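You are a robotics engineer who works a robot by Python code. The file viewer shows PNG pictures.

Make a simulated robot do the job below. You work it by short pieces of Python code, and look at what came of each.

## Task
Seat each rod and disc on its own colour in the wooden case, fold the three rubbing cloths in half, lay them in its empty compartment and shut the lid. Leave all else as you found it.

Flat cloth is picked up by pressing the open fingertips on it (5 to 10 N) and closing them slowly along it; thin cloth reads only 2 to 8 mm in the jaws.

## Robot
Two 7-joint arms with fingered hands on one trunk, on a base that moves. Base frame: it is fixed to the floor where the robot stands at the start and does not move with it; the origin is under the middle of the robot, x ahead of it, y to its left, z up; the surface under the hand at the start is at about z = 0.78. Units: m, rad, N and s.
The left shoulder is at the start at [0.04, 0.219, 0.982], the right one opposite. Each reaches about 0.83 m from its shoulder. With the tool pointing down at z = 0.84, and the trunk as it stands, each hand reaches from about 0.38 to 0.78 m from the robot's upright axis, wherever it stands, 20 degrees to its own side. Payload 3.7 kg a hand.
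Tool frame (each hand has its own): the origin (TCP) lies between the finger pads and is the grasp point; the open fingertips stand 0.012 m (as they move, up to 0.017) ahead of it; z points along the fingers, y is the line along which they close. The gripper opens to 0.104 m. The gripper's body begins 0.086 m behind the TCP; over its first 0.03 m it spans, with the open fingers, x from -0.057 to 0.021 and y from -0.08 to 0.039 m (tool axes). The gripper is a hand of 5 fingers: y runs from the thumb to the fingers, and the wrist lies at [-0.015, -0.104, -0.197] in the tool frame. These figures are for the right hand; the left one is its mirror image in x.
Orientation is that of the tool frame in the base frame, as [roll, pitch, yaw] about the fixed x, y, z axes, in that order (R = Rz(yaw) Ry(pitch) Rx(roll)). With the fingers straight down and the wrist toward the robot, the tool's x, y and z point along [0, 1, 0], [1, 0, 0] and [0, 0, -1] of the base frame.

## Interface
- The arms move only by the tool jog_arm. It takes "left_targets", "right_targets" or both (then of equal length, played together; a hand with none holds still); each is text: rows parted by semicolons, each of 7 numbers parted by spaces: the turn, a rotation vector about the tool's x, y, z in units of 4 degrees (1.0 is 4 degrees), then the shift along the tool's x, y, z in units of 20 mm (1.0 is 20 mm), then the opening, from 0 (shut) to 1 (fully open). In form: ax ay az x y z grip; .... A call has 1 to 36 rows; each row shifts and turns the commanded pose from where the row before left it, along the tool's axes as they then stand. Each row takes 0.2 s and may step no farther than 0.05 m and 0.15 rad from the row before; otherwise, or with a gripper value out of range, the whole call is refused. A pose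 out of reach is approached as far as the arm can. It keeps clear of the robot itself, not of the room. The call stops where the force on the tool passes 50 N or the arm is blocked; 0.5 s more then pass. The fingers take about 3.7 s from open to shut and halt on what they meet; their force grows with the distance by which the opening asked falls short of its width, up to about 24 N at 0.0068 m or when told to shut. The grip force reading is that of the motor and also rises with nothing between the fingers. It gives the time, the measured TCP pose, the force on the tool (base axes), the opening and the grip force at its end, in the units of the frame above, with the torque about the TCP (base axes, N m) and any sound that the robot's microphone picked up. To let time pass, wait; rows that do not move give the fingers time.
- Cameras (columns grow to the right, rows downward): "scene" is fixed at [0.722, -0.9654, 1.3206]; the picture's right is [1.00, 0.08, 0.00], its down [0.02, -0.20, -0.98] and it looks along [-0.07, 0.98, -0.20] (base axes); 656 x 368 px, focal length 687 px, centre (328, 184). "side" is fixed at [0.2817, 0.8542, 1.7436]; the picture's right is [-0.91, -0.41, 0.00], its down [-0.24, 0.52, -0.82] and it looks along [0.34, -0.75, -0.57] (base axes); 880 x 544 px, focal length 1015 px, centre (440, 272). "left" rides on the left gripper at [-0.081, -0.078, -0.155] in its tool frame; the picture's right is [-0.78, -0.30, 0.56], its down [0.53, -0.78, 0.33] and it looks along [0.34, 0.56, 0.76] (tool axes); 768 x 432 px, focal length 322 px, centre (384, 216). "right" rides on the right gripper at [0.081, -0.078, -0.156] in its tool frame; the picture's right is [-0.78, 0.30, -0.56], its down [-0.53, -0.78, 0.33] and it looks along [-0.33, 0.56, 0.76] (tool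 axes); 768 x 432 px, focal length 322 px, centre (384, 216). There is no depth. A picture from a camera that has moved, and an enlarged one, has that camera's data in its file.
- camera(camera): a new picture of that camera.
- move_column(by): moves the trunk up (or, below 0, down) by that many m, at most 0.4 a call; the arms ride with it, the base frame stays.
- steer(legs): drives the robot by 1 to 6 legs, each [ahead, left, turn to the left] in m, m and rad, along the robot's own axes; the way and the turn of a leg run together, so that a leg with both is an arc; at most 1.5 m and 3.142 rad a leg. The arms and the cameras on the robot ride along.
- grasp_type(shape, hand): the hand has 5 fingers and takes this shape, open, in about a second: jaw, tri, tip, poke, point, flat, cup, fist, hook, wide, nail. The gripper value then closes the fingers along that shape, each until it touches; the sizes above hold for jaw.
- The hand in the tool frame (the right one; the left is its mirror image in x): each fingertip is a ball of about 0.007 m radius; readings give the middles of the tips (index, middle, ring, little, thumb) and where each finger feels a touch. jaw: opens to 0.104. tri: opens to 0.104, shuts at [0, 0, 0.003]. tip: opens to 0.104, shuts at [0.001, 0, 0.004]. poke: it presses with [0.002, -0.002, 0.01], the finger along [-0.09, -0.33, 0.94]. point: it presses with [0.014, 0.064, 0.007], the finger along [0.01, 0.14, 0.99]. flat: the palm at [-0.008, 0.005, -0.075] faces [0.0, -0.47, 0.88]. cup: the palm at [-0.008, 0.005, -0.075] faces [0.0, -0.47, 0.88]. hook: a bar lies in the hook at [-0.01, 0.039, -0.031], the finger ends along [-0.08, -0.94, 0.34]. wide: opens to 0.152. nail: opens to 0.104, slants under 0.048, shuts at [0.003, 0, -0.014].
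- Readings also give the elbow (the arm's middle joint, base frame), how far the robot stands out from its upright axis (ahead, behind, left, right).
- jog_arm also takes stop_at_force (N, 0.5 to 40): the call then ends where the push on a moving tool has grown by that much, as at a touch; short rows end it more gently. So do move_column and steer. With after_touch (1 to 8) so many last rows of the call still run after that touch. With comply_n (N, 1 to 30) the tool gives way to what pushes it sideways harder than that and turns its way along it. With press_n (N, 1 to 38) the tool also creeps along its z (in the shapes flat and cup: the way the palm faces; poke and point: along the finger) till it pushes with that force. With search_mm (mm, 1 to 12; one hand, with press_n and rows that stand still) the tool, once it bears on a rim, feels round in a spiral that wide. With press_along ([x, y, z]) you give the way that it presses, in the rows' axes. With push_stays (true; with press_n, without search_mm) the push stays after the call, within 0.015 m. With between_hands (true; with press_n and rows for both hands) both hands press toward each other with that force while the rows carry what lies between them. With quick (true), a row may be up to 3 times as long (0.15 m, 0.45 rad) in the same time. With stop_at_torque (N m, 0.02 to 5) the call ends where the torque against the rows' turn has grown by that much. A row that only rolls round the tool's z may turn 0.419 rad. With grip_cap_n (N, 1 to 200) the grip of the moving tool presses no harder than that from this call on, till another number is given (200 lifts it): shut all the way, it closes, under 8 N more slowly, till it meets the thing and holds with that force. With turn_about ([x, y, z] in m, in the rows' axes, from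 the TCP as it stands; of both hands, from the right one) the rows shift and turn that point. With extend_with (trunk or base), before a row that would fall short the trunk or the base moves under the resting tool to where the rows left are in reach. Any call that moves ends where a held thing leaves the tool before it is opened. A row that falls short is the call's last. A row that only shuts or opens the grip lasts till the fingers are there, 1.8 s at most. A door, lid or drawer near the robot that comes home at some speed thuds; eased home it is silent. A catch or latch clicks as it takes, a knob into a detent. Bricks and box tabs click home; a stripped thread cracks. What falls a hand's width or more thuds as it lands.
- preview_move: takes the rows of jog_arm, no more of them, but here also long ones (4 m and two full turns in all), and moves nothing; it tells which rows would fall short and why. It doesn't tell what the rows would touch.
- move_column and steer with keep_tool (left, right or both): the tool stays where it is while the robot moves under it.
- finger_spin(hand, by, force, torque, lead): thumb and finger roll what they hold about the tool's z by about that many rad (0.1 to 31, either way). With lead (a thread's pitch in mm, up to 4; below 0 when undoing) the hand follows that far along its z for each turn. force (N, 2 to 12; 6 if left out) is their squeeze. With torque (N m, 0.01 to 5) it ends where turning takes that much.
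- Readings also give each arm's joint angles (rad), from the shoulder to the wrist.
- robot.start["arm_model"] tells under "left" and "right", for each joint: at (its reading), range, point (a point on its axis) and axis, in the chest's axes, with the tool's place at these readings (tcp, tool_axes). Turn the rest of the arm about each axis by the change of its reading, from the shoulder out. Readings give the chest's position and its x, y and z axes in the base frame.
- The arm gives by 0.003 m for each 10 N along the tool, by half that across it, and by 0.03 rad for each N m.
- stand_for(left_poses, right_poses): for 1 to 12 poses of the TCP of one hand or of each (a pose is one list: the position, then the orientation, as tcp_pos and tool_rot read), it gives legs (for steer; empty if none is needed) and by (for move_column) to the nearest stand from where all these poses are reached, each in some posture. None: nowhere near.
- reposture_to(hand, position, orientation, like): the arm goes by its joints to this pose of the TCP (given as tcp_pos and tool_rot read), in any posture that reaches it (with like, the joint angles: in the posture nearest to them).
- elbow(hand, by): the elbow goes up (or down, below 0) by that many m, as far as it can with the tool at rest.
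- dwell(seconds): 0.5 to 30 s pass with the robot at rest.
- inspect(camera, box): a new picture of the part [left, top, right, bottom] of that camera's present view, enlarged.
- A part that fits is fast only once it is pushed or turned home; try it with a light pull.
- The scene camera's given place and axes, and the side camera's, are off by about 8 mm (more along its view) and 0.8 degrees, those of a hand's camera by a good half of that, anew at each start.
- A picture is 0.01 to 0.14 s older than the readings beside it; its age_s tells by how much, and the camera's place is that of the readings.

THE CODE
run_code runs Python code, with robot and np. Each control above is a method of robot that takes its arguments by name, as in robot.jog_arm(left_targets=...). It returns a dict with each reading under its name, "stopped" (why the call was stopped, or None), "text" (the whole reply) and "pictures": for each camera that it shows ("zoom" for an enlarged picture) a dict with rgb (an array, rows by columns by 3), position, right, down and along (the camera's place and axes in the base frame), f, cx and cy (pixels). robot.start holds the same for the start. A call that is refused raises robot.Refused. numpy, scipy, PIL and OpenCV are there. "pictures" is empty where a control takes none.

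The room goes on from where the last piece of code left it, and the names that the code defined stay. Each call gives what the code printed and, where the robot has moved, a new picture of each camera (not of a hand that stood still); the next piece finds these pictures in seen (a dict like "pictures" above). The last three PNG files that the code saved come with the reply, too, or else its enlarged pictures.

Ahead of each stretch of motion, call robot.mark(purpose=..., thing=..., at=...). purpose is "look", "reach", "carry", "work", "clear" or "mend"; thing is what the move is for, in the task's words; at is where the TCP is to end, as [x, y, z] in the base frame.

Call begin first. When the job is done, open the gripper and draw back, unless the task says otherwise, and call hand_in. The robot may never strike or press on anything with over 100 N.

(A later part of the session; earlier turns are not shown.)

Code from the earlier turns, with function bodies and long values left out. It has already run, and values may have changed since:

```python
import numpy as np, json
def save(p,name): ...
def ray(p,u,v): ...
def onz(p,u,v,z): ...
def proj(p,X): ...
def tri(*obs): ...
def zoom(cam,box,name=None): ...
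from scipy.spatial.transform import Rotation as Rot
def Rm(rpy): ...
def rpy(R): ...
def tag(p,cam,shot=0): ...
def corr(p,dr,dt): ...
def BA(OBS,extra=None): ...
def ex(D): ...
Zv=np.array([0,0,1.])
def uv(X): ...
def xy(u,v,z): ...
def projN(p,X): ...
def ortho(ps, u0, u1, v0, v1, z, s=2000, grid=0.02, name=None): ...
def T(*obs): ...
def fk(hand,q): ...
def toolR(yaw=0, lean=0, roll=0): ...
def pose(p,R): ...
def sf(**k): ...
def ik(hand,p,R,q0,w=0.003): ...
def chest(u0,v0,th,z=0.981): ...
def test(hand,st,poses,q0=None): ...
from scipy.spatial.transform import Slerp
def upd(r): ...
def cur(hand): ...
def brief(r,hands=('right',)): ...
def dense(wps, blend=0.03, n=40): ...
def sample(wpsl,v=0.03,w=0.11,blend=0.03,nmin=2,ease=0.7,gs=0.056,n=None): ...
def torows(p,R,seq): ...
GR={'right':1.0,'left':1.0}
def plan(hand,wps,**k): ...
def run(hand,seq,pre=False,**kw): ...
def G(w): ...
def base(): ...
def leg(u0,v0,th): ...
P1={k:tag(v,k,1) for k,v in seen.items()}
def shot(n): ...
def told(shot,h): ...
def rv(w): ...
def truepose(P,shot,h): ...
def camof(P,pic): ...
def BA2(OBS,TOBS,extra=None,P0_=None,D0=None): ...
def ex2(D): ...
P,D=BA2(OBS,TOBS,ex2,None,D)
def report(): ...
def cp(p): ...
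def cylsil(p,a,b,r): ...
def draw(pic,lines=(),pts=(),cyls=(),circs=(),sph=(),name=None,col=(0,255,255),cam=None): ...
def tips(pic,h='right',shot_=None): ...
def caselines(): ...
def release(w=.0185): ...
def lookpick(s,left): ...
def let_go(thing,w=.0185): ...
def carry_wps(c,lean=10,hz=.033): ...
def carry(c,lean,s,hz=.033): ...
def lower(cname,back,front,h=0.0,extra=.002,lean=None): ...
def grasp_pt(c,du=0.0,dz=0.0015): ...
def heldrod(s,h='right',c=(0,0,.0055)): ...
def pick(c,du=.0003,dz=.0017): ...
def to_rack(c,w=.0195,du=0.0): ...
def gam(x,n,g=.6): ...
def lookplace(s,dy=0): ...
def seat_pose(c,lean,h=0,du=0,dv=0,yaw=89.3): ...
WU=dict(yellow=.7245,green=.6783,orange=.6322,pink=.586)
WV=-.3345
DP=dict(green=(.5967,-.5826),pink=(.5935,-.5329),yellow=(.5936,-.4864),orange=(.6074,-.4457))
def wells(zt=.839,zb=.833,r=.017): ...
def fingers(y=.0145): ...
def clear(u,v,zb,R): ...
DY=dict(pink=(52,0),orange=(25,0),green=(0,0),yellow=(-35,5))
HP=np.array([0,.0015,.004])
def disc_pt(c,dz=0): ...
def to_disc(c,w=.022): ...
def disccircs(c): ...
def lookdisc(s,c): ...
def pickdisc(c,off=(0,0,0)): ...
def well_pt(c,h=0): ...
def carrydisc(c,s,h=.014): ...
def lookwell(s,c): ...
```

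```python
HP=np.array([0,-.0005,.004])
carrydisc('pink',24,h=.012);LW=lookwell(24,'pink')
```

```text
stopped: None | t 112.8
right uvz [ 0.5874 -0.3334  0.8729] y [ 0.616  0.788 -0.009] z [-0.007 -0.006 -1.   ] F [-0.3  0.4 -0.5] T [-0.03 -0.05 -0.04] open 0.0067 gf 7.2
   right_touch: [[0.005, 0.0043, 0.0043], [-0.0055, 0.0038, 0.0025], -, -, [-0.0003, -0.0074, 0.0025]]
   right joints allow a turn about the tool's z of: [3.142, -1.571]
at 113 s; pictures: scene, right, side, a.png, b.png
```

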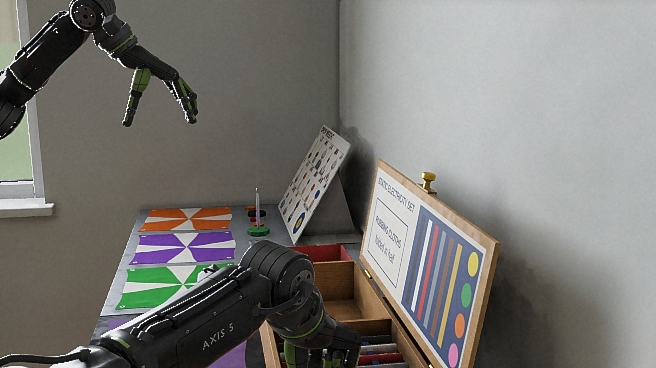

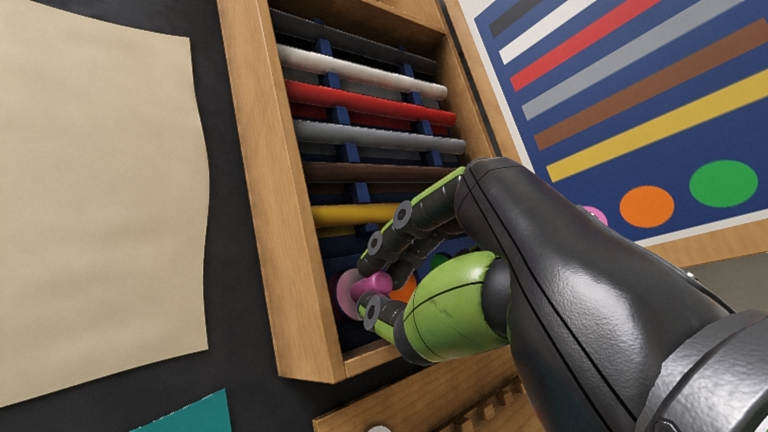

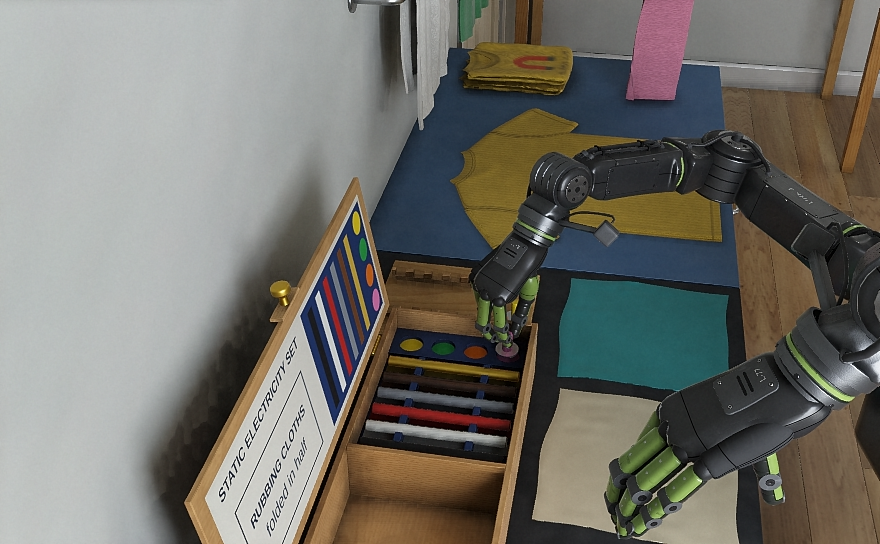

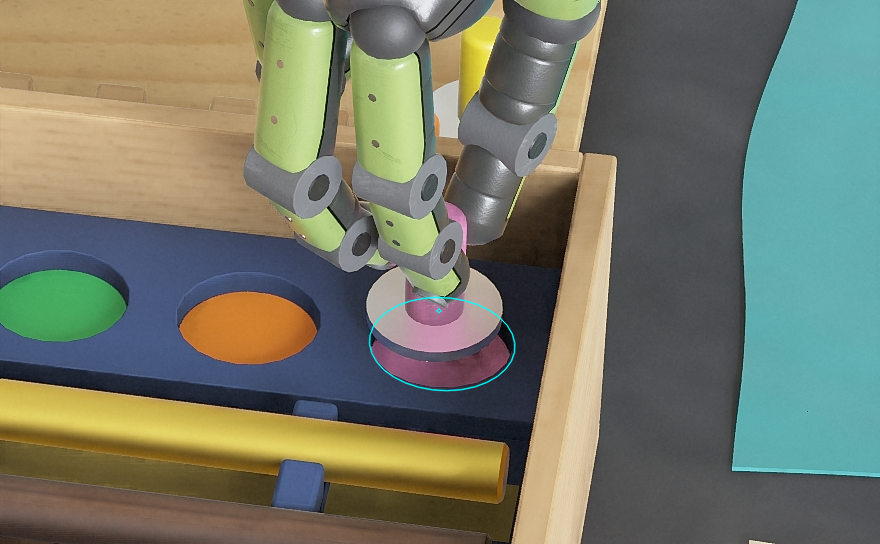

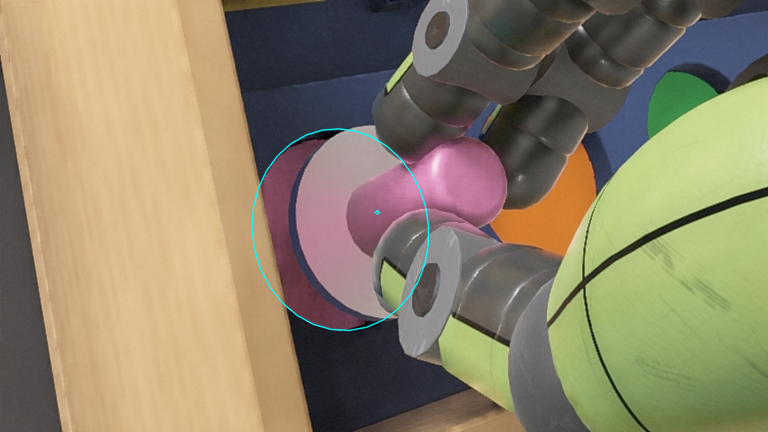

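```python
a,b=LW
def lowerdisc(c,X,extra=.002,h=0):
    d=np.array([WU[c]-.0001,WV-.0001,.8345+h])-np.array(X);print('shift',d.round(4))
    p,R=cur('right');p1=p+xy(d[0],d[1],-.003);p2=p+xy(*d)+[0,0,.003];n=int(np.ceil((.003+extra)/.0013))
    seq=[(p+xy(d[0],d[1],-.001),R,0),(p1,R,0)];m=max(1,int(np.ceil(np.linalg.norm(p2-p1)/.0022)))
    seq+=[(p1+(p2-p1)*i/m,R,0) for i in range(1,m+1)]+[(p2+[0,0,-(.003+extra)*i/n],R,0) for i in range(1,n+1)]
    return run('right',seq,stop_at_force=2.0)
X=T((a,434.5,308),(b,382,222.5));print(X)
r=lowerdisc('pink',X[0]);shot(25);LW=lookwell(25,'pink')
```

```text
(array([ 0.5882, -0.3356,  0.8455]), [0.0002, 0.0002])
shift [-0.0023  0.001  -0.011 ]
stopped: None | t 114.8
right uvz [ 0.5851 -0.3325  0.8615] y [ 0.616  0.788 -0.009] z [-0.007 -0.006 -1.   ] F [-0.3 -0.8  1.1] T [-0.   -0.05 -0.03] open 0.0048 gf 7.2
   right_touch: [[0.0048, 0.004, 0.0037], [-0.0056, 0.0034, 0.0043], -, -, [-0.0004, -0.0069, 0.0026]]
   right joints allow a turn about the tool's z of: [3.316, -1.571]
at 115 s; pictures: scene, right, side, a.png, b.png
```

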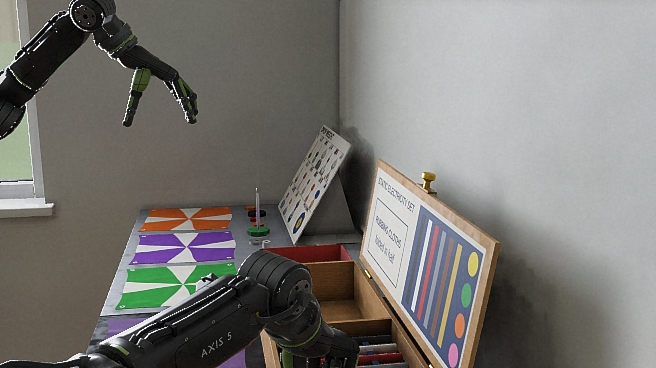

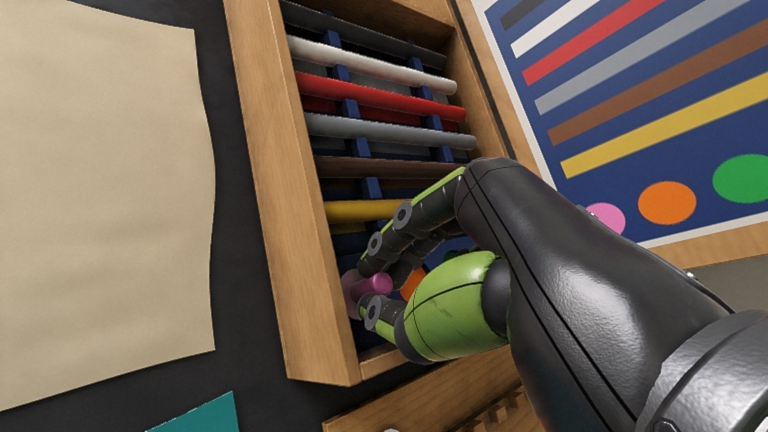

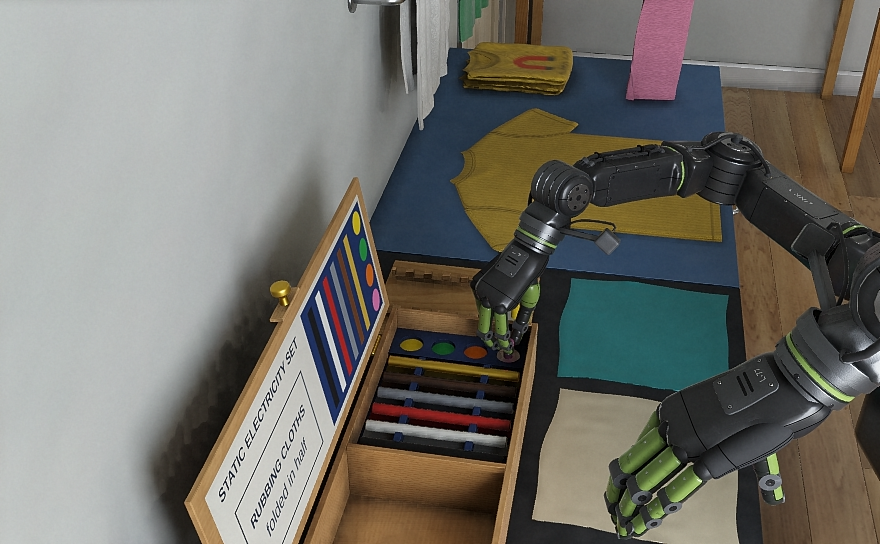

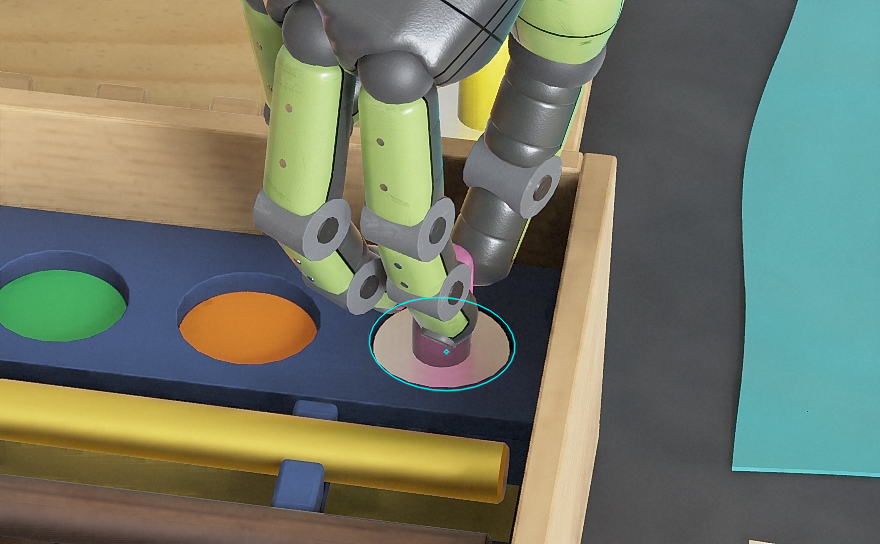

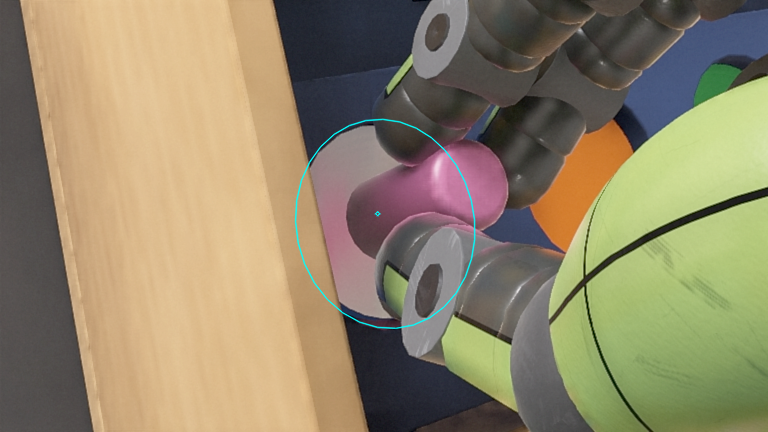

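```python
HP=np.array([0,0,.004])
let_go('pink disc',.018)
robot.mark(purpose='reach',thing='orange disc',at=disc_pt('orange')[0].tolist())
r=run('right',plan('right',to_disc('orange'),v=.03,w=.12));shot(26)
LK=lookdisc(26,'orange')
c=tag(zoom('side',[385,305,535,385],'c.png'),'side')
```

```text
stopped: None | t 116.7
right uvz [ 0.5848 -0.3329  0.8607] y [ 0.616  0.788 -0.009] z [-0.007 -0.006 -1.   ] F [-0.4  0.1 -0.7] T [ 0.03 -0.07 -0.03] open 0.0175 gf 0.0
   right joints allow a turn about the tool's z of: [3.316, -1.571]
stopped: None | t 118.7
right uvz [ 0.6064 -0.4461  0.8346] y [0.909 0.417 0.004] z [ 0.002  0.003 -1.   ] F [-0.2  0.3 -0.3] T [-0.03 -0.04 -0.03] open 0.0206 gf 0.0
   right joints allow a turn about the tool's z of: [2.967, -1.745]
at 119 s; pictures: scene, right, side, a.png, b.png, c.png
```

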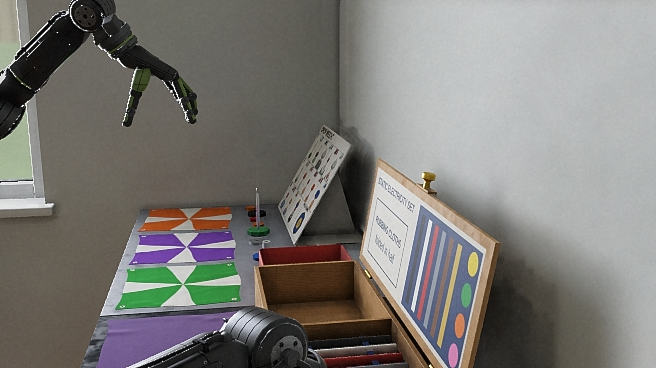

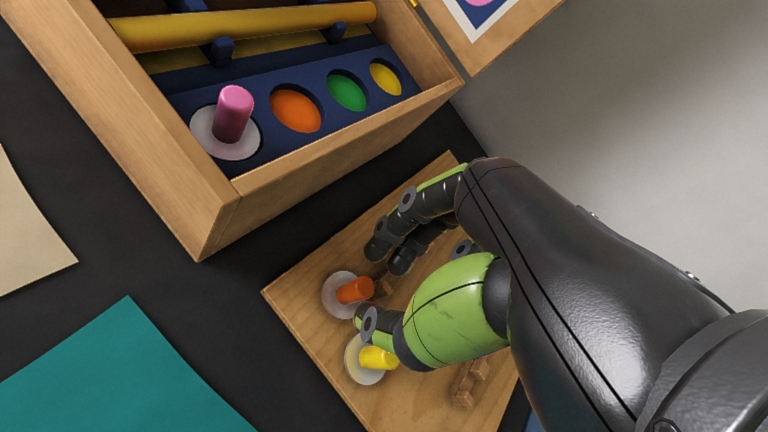

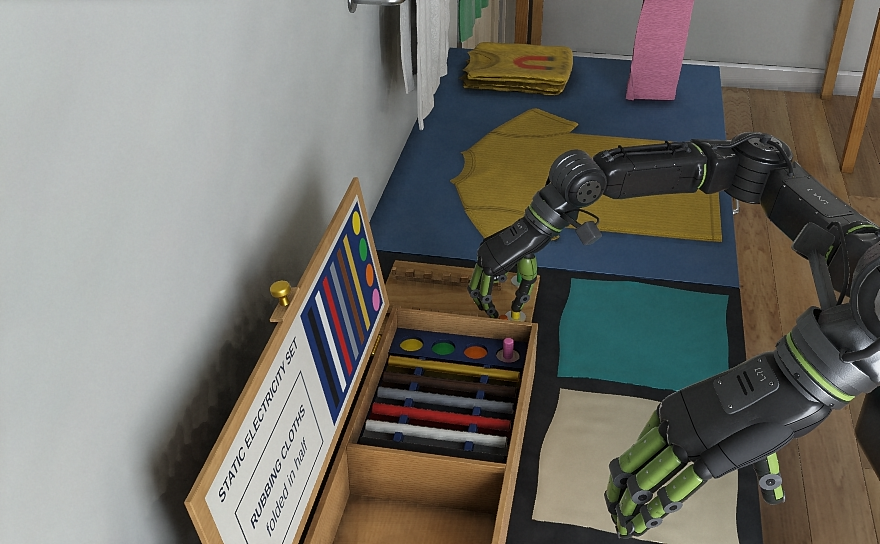

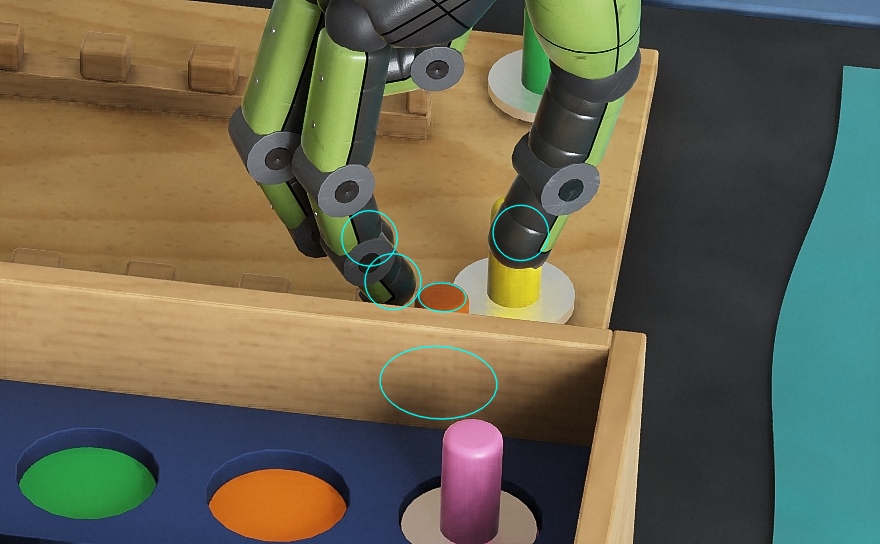

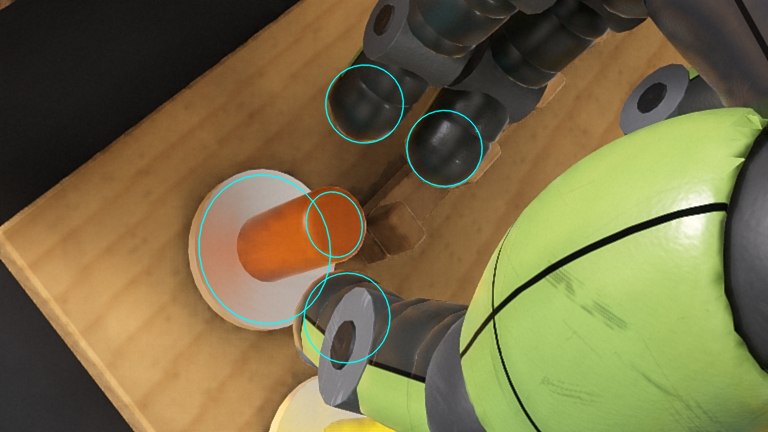

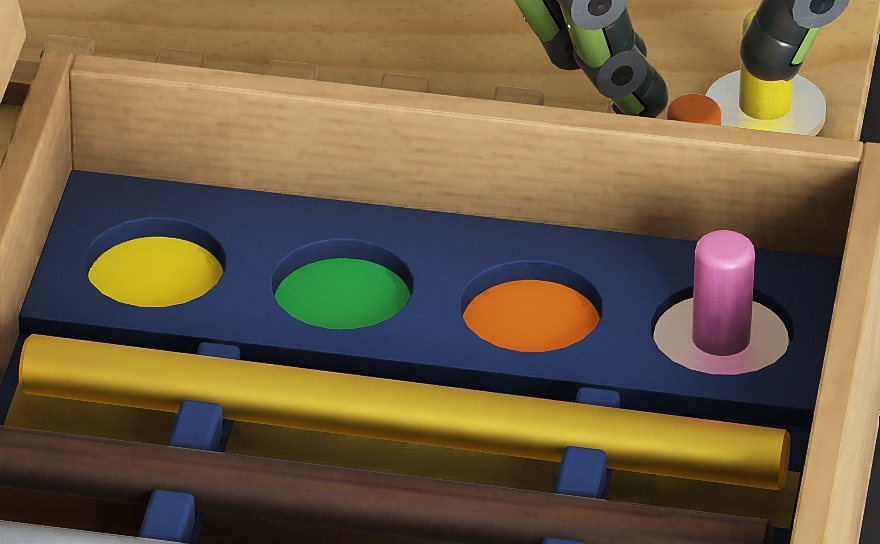

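```python
def well_pt(c,h=0):
    R=toolR(*DY[c]);return xy(WU[c]-.0008,WV+.0008,.8305+.0265+.0012+h)-R@HP,R
if pickdisc('orange',(0.0,0,0.0003)):
    carrydisc('orange',27,h=.012);LW=lookwell(27,'orange')
```

```text
stopped: None | t 119.9
right uvz [ 0.6066 -0.4455  0.8163] y [ 0.906  0.424 -0.002] z [-0.001 -0.001 -1.   ] F [-0.2  0.3 -0.2] T [-0.04 -0.04 -0.03] open 0.0206 gf 0.1
   right joints allow a turn about the tool's z of: [2.967, -1.745]
stopped: None | t 121.4
right uvz [ 0.6066 -0.4455  0.8167] y [0.906 0.424 0.001] z [ 0.001  0.    -1.   ] F [-0.4  0.4 -0.3] T [-0.04 -0.07 -0.04] open 0.0044 gf 5.6
   right_touch: [[0.006, 0.0075, 0.004], [-0.0055, 0.0063, 0.0039], -, -, [-0.0011, -0.0041, 0.0028]]
   right joints allow a turn about the tool's z of: [2.967, -1.745]
[[0.0095, 0.0108, 0.004], [-0.009, 0.0101, 0.0044], [-0.0251, -0.0072, -0.0597], [-0.0354, -0.0082, -0.0658], [0.0004, -0.0102, 0.0027]]
stopped: None | t 123.9
right uvz [ 0.6322 -0.3334  0.8734] y [0.906 0.424 0.001] z [ 0.001 -0.002 -1.   ] F [-0.6  0.1 -0.4] T [-0.02 -0.08 -0.03] open 0.0063 gf 6.7
   right_touch: [[0.0057, 0.0069, 0.0032], [-0.006, 0.0068, 0.0037], -, -, [-0.0001, -0.0055, 0.0033]]
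   right joints allow a turn about the tool's z of: [2.443, -1.571]
at 124 s; pictures: scene, right, side, a.png, b.png
```

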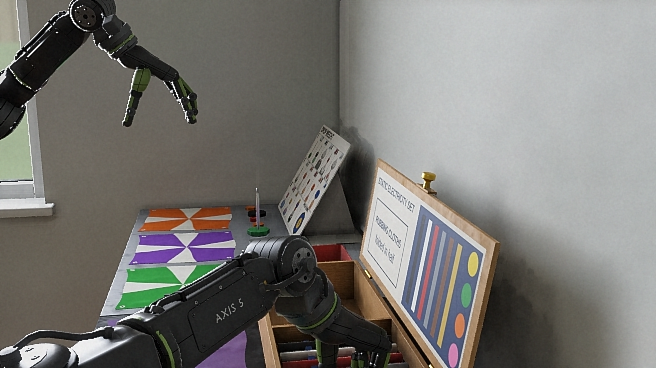

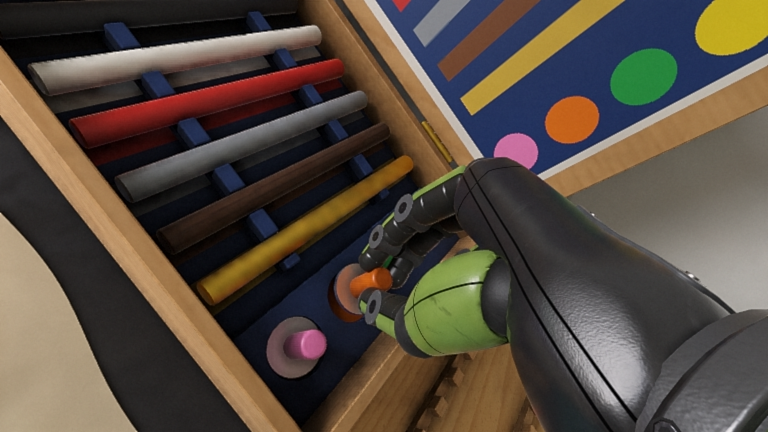

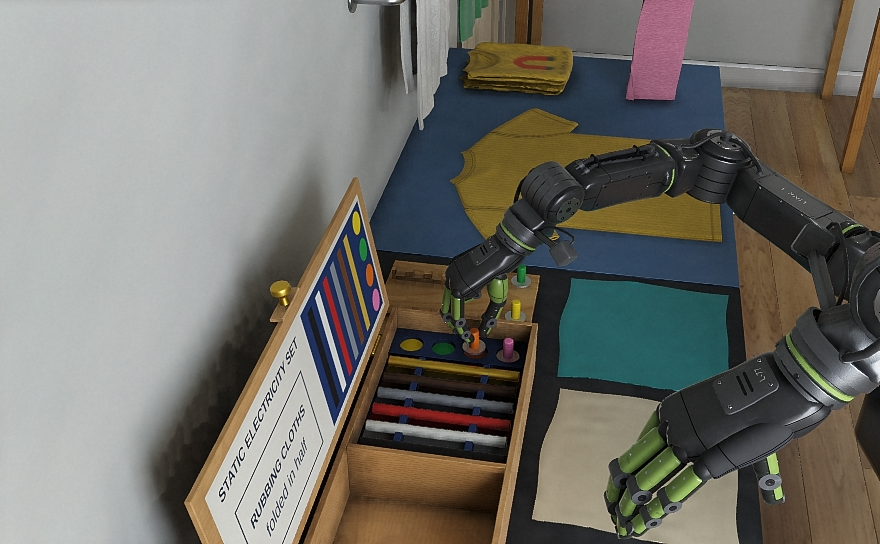

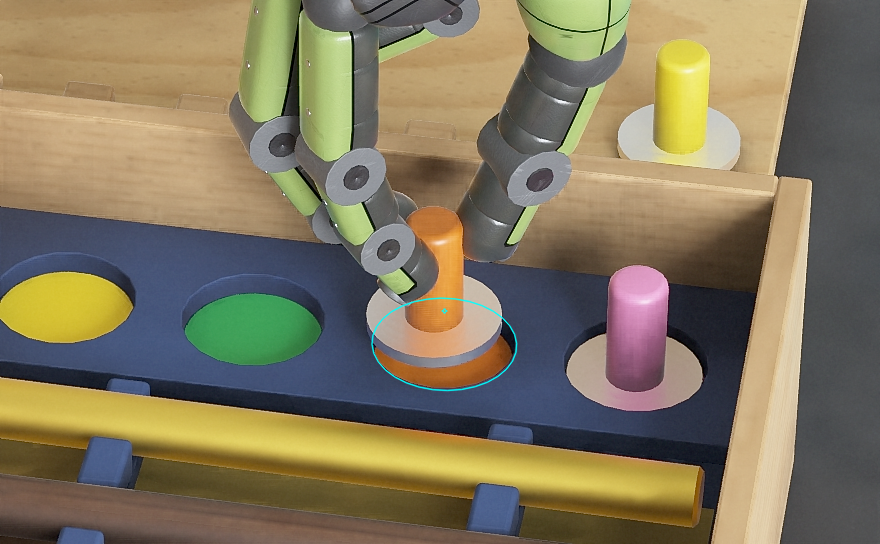

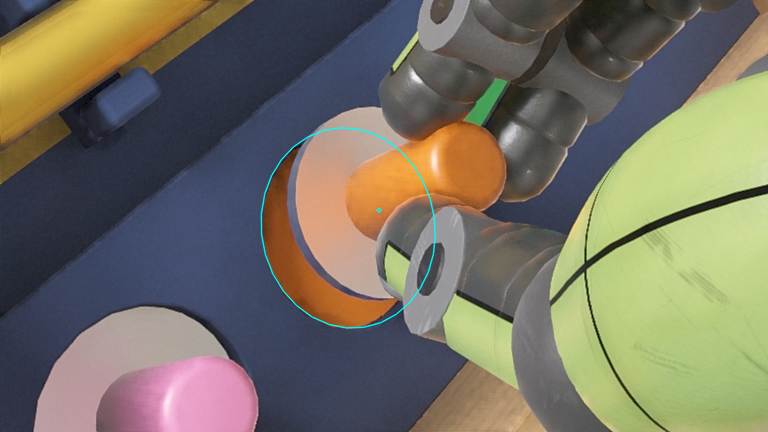

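```python
a,b=LW
X=T((a,434.5,314),(b,381,201.5));print(X)
r=lowerdisc('orange',X[0]);shot(28);LW=lookwell(28,'orange')
```

```text
(array([ 0.6343, -0.3329,  0.8459]), [0.0002, 0.0002])
shift [-0.0022 -0.0017 -0.0114]
stopped: stopped in row 9 (right hand): the force on the tool changed by as much as was asked; the commanded pose now lies on the row's line, as far along as the tool got | t 126.8
right uvz [ 0.6303 -0.3352  0.8614] y [ 0.906  0.423 -0.001] z [ 0.    -0.002 -1.   ] F [-0.6  0.   0.6] T [ 0.01 -0.12 -0.03] open 0.0069 gf 6.5
   right_touch: [[0.0056, 0.0063, 0.0046], [-0.0046, 0.0066, 0.0046], -, -, [0.0001, -0.0055, 0.0026]]
   right joints allow a turn about the tool's z of: [2.618, -1.571]
   stopped in row 9 (right hand): the force on the tool changed by as much as was asked; the commanded pose now lies on the row's line, as far along as the tool got
at 127 s; pictures: scene, right, side, a.png, b.png
```

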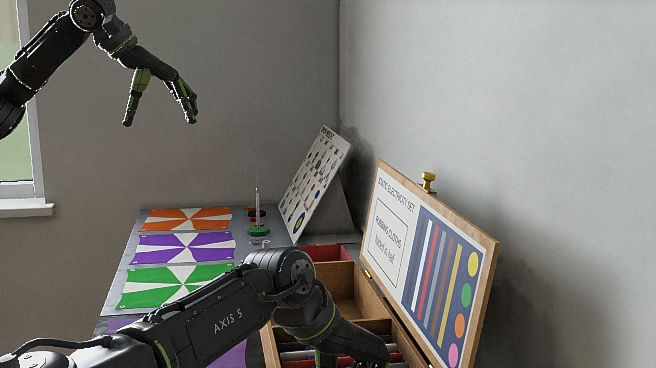

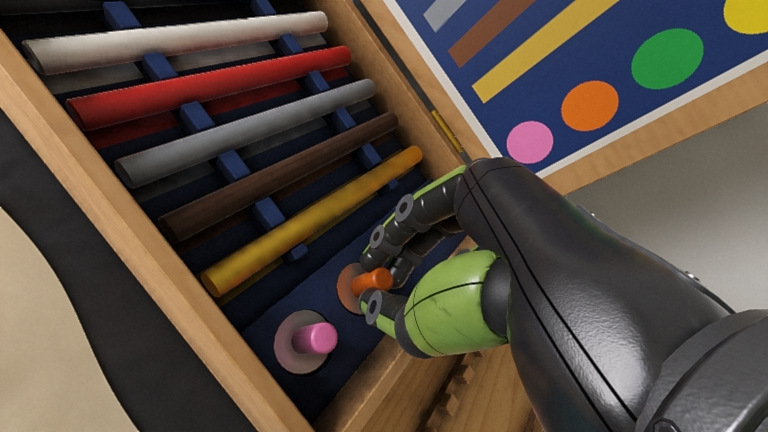

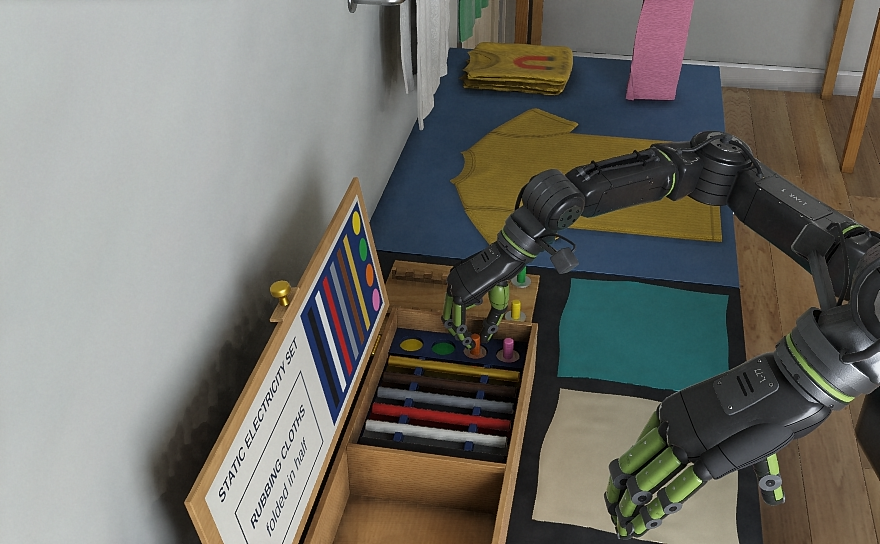

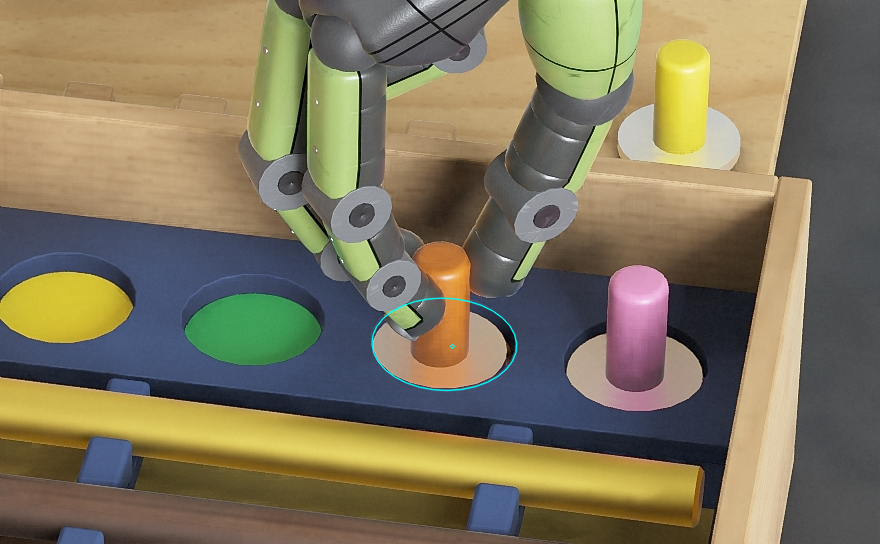

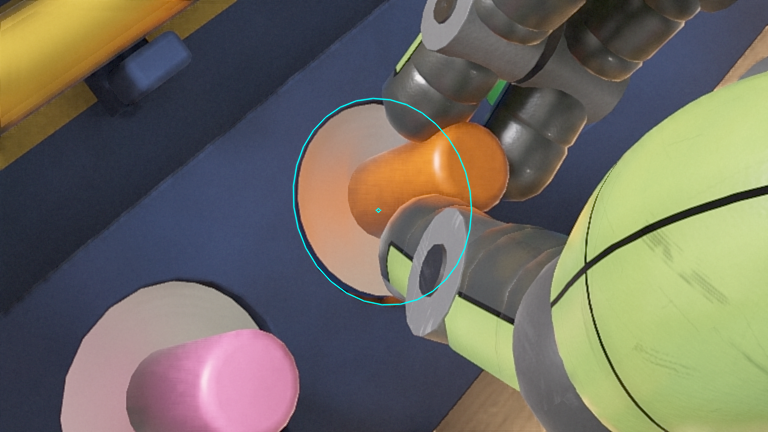

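```python
HP=np.array([0,.001,.004])
let_go('orange disc',.018)
robot.mark(purpose='reach',thing='green disc',at=disc_pt('green')[0].tolist())
r=run('right',plan('right',to_disc('green'),v=.033,w=.12));shot(29)
LK=lookdisc(29,'green')
c=tag(zoom('side',[385,305,535,385],'c.png'),'side')
```

```text
stopped: None | t 128.1
right uvz [ 0.6304 -0.3353  0.8609] y [ 0.906  0.423 -0.001] z [ 0.    -0.002 -1.   ] F [-0.5  0.  -0.4] T [ 0.   -0.08 -0.02] open 0.0179 gf 0.0
   right joints allow a turn about the tool's z of: [2.618, -1.571]
stopped: None | t 131.3
right uvz [ 0.5946 -0.583   0.8363] y [ 1.    -0.001 -0.004] z [-0.004  0.002 -1.   ] F [-0.3  0.2 -0.4] T [-0.02 -0.07 -0.02] open 0.0215 gf 0.0
   right joints allow a turn about the tool's z of: [2.618, -1.571]
at 131 s; pictures: scene, right, side, a.png, b.png, c.png
```

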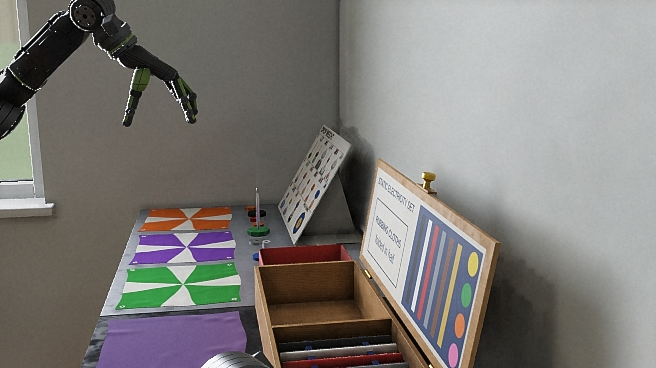

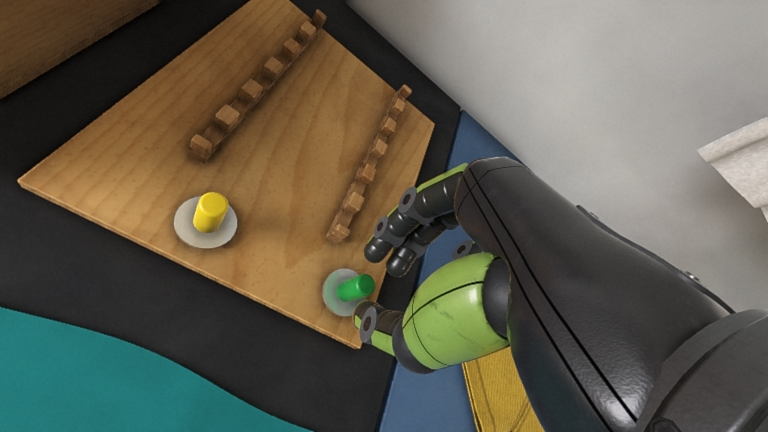

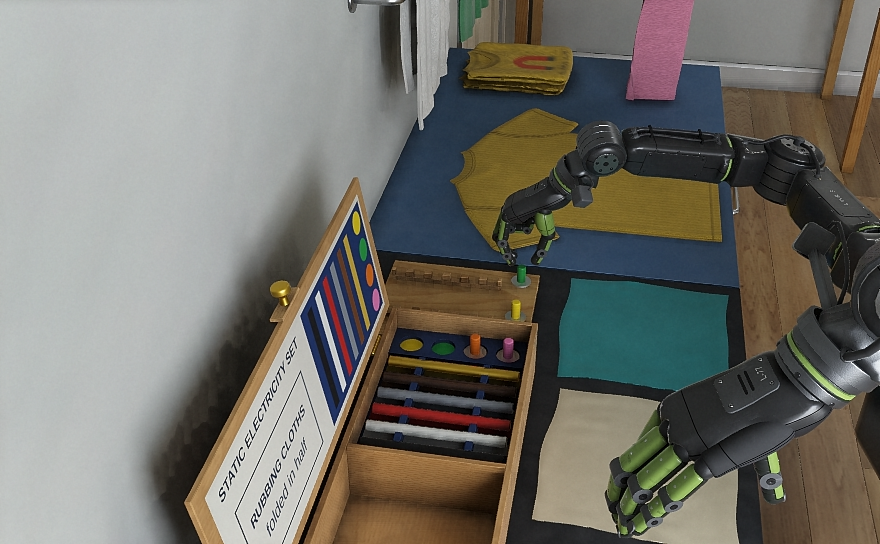

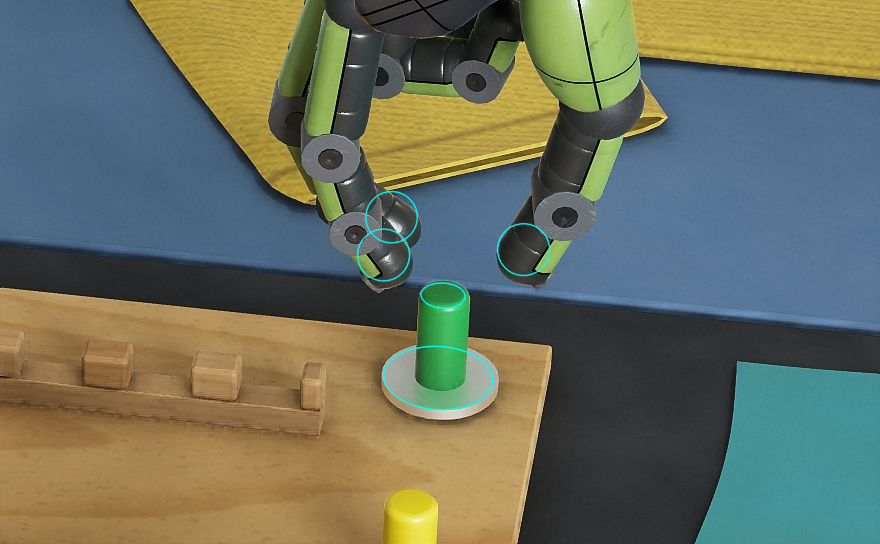

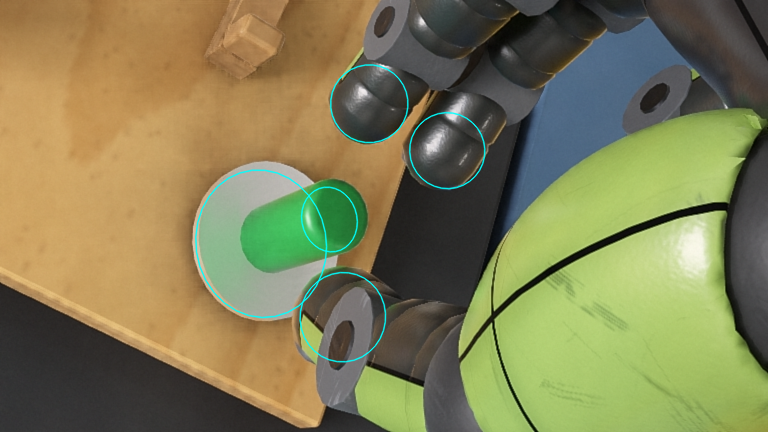

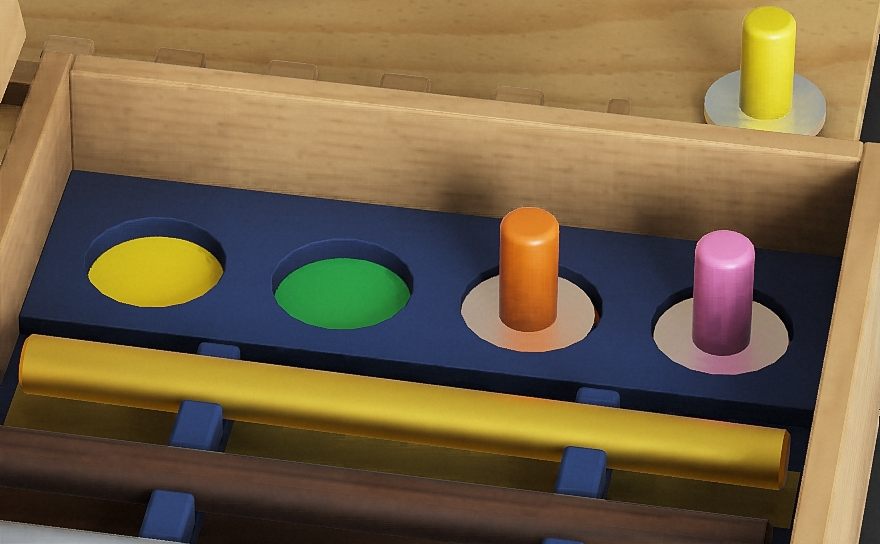

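```python
def well_pt(c,h=0):
    R=toolR(*DY[c]);return xy(WU[c]-.0012,WV+.0002,.8305+.0265+.0012+h)-R@HP,R
if pickdisc('green',(0.0,0,0.0006)):
    carrydisc('green',30,h=.012);LW=lookwell(30,'green')
```

```text
stopped: None | t 132.5
right uvz [ 0.5961 -0.5821  0.8167] y [ 1.    -0.     0.004] z [ 0.004  0.002 -1.   ] F [-0.2  0.3 -0.2] T [-0.04 -0.03 -0.02] open 0.0215 gf 0.1
   right joints allow a turn about the tool's z of: [2.618, -1.571]
stopped: None | t 134.0
right uvz [ 0.596  -0.5821  0.8168] y [ 1.    -0.     0.004] z [ 0.004  0.002 -1.   ] F [-0.3  0.4  0.1] T [-0.05 -0.05 -0.03] open 0.0058 gf 5.4
   right_touch: [[0.0048, 0.0044, 0.0033], [-0.0054, 0.0055, 0.0046], -, -, [-0.0006, -0.0077, 0.003]]
   right joints allow a turn about the tool's z of: [2.618, -1.571]
[[0.009, 0.0087, 0.0039], [-0.0085, 0.0092, 0.0047], [-0.024, -0.0065, -0.0583], [-0.0368, -0.0087, -0.0666], [0.0008, -0.0121, 0.0027]]
stopped: None | t 137.8
right uvz [ 0.6756 -0.3329  0.8731] y [ 1.    -0.001  0.002] z [ 0.002 -0.002 -1.   ] F [-0.8  0.2 -0.4] T [-0.02 -0.11 -0.03] open 0.0055 gf 5.5
   right_touch: [[0.0035, 0.005, 0.0036], [-0.005, 0.0047, 0.004], -, -, [-0.0001, -0.0073, 0.0031]]
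   right joints allow a turn about the tool's z of: [1.745, -1.571]
at 138 s; pictures: scene, right, side, a.png, b.png
```

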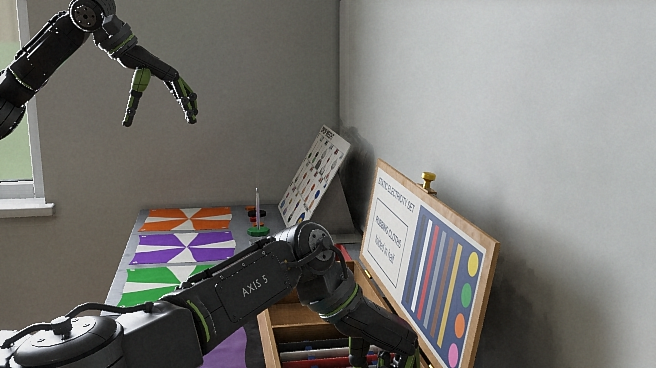

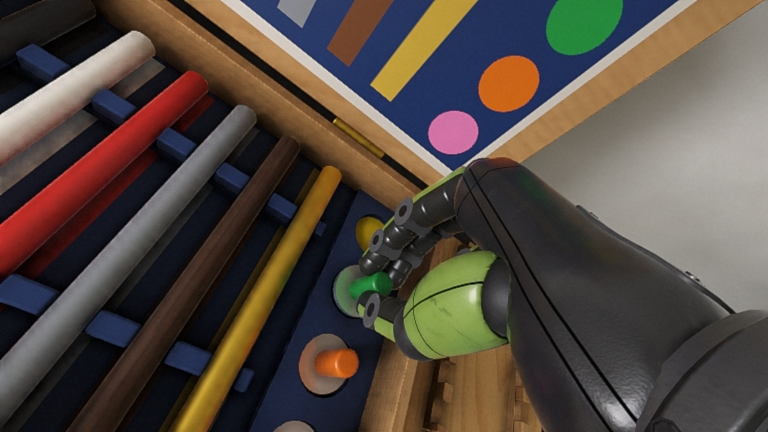

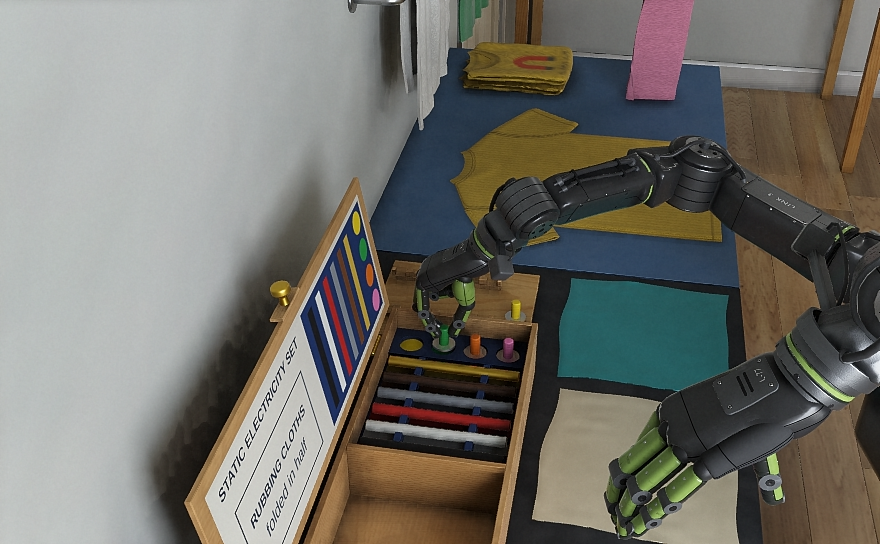

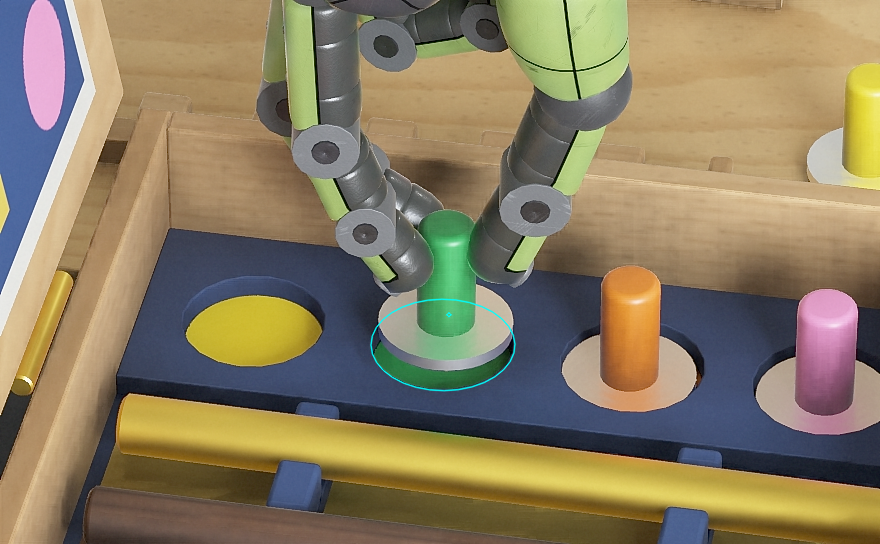

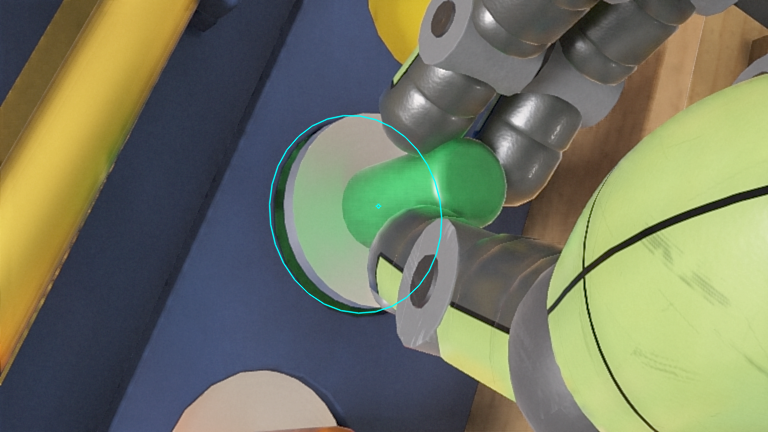

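```python
a,b=LW
X=T((a,445.5,319),(b,376,207));print(X)
r=lowerdisc('green',X[0]);shot(31);LW=lookwell(31,'green')
```

```text
(array([ 0.6773, -0.3336,  0.8445]), [0.0002, 0.0002])
shift [ 0.0009 -0.001  -0.01  ]
stopped: stopped in row 6 (right hand): the force on the tool changed by as much as was asked; the commanded pose now lies on the row's line, as far along as the tool got | t 139.5
right uvz [ 0.6769 -0.3344  0.8656] y [1.    0.001 0.002] z [ 0.002 -0.002 -1.   ] F [ 0.2  0.  -0.5] T [-0.02 -0.01 -0.01] open 0.0054 gf 4.6
   right_touch: [[0.0046, 0.0046, 0.0036], [-0.0066, 0.0058, 0.0035], -, -, [-0.0001, -0.0056, 0.003]]
   right joints allow a turn about the tool's z of: [1.745, -1.571]
   stopped in row 6 (right hand): the force on the tool changed by as much as was asked; the commanded pose now lies on the row's line, as far along as the tool got
at 140 s; pictures: scene, right, side, a.png, b.png
```

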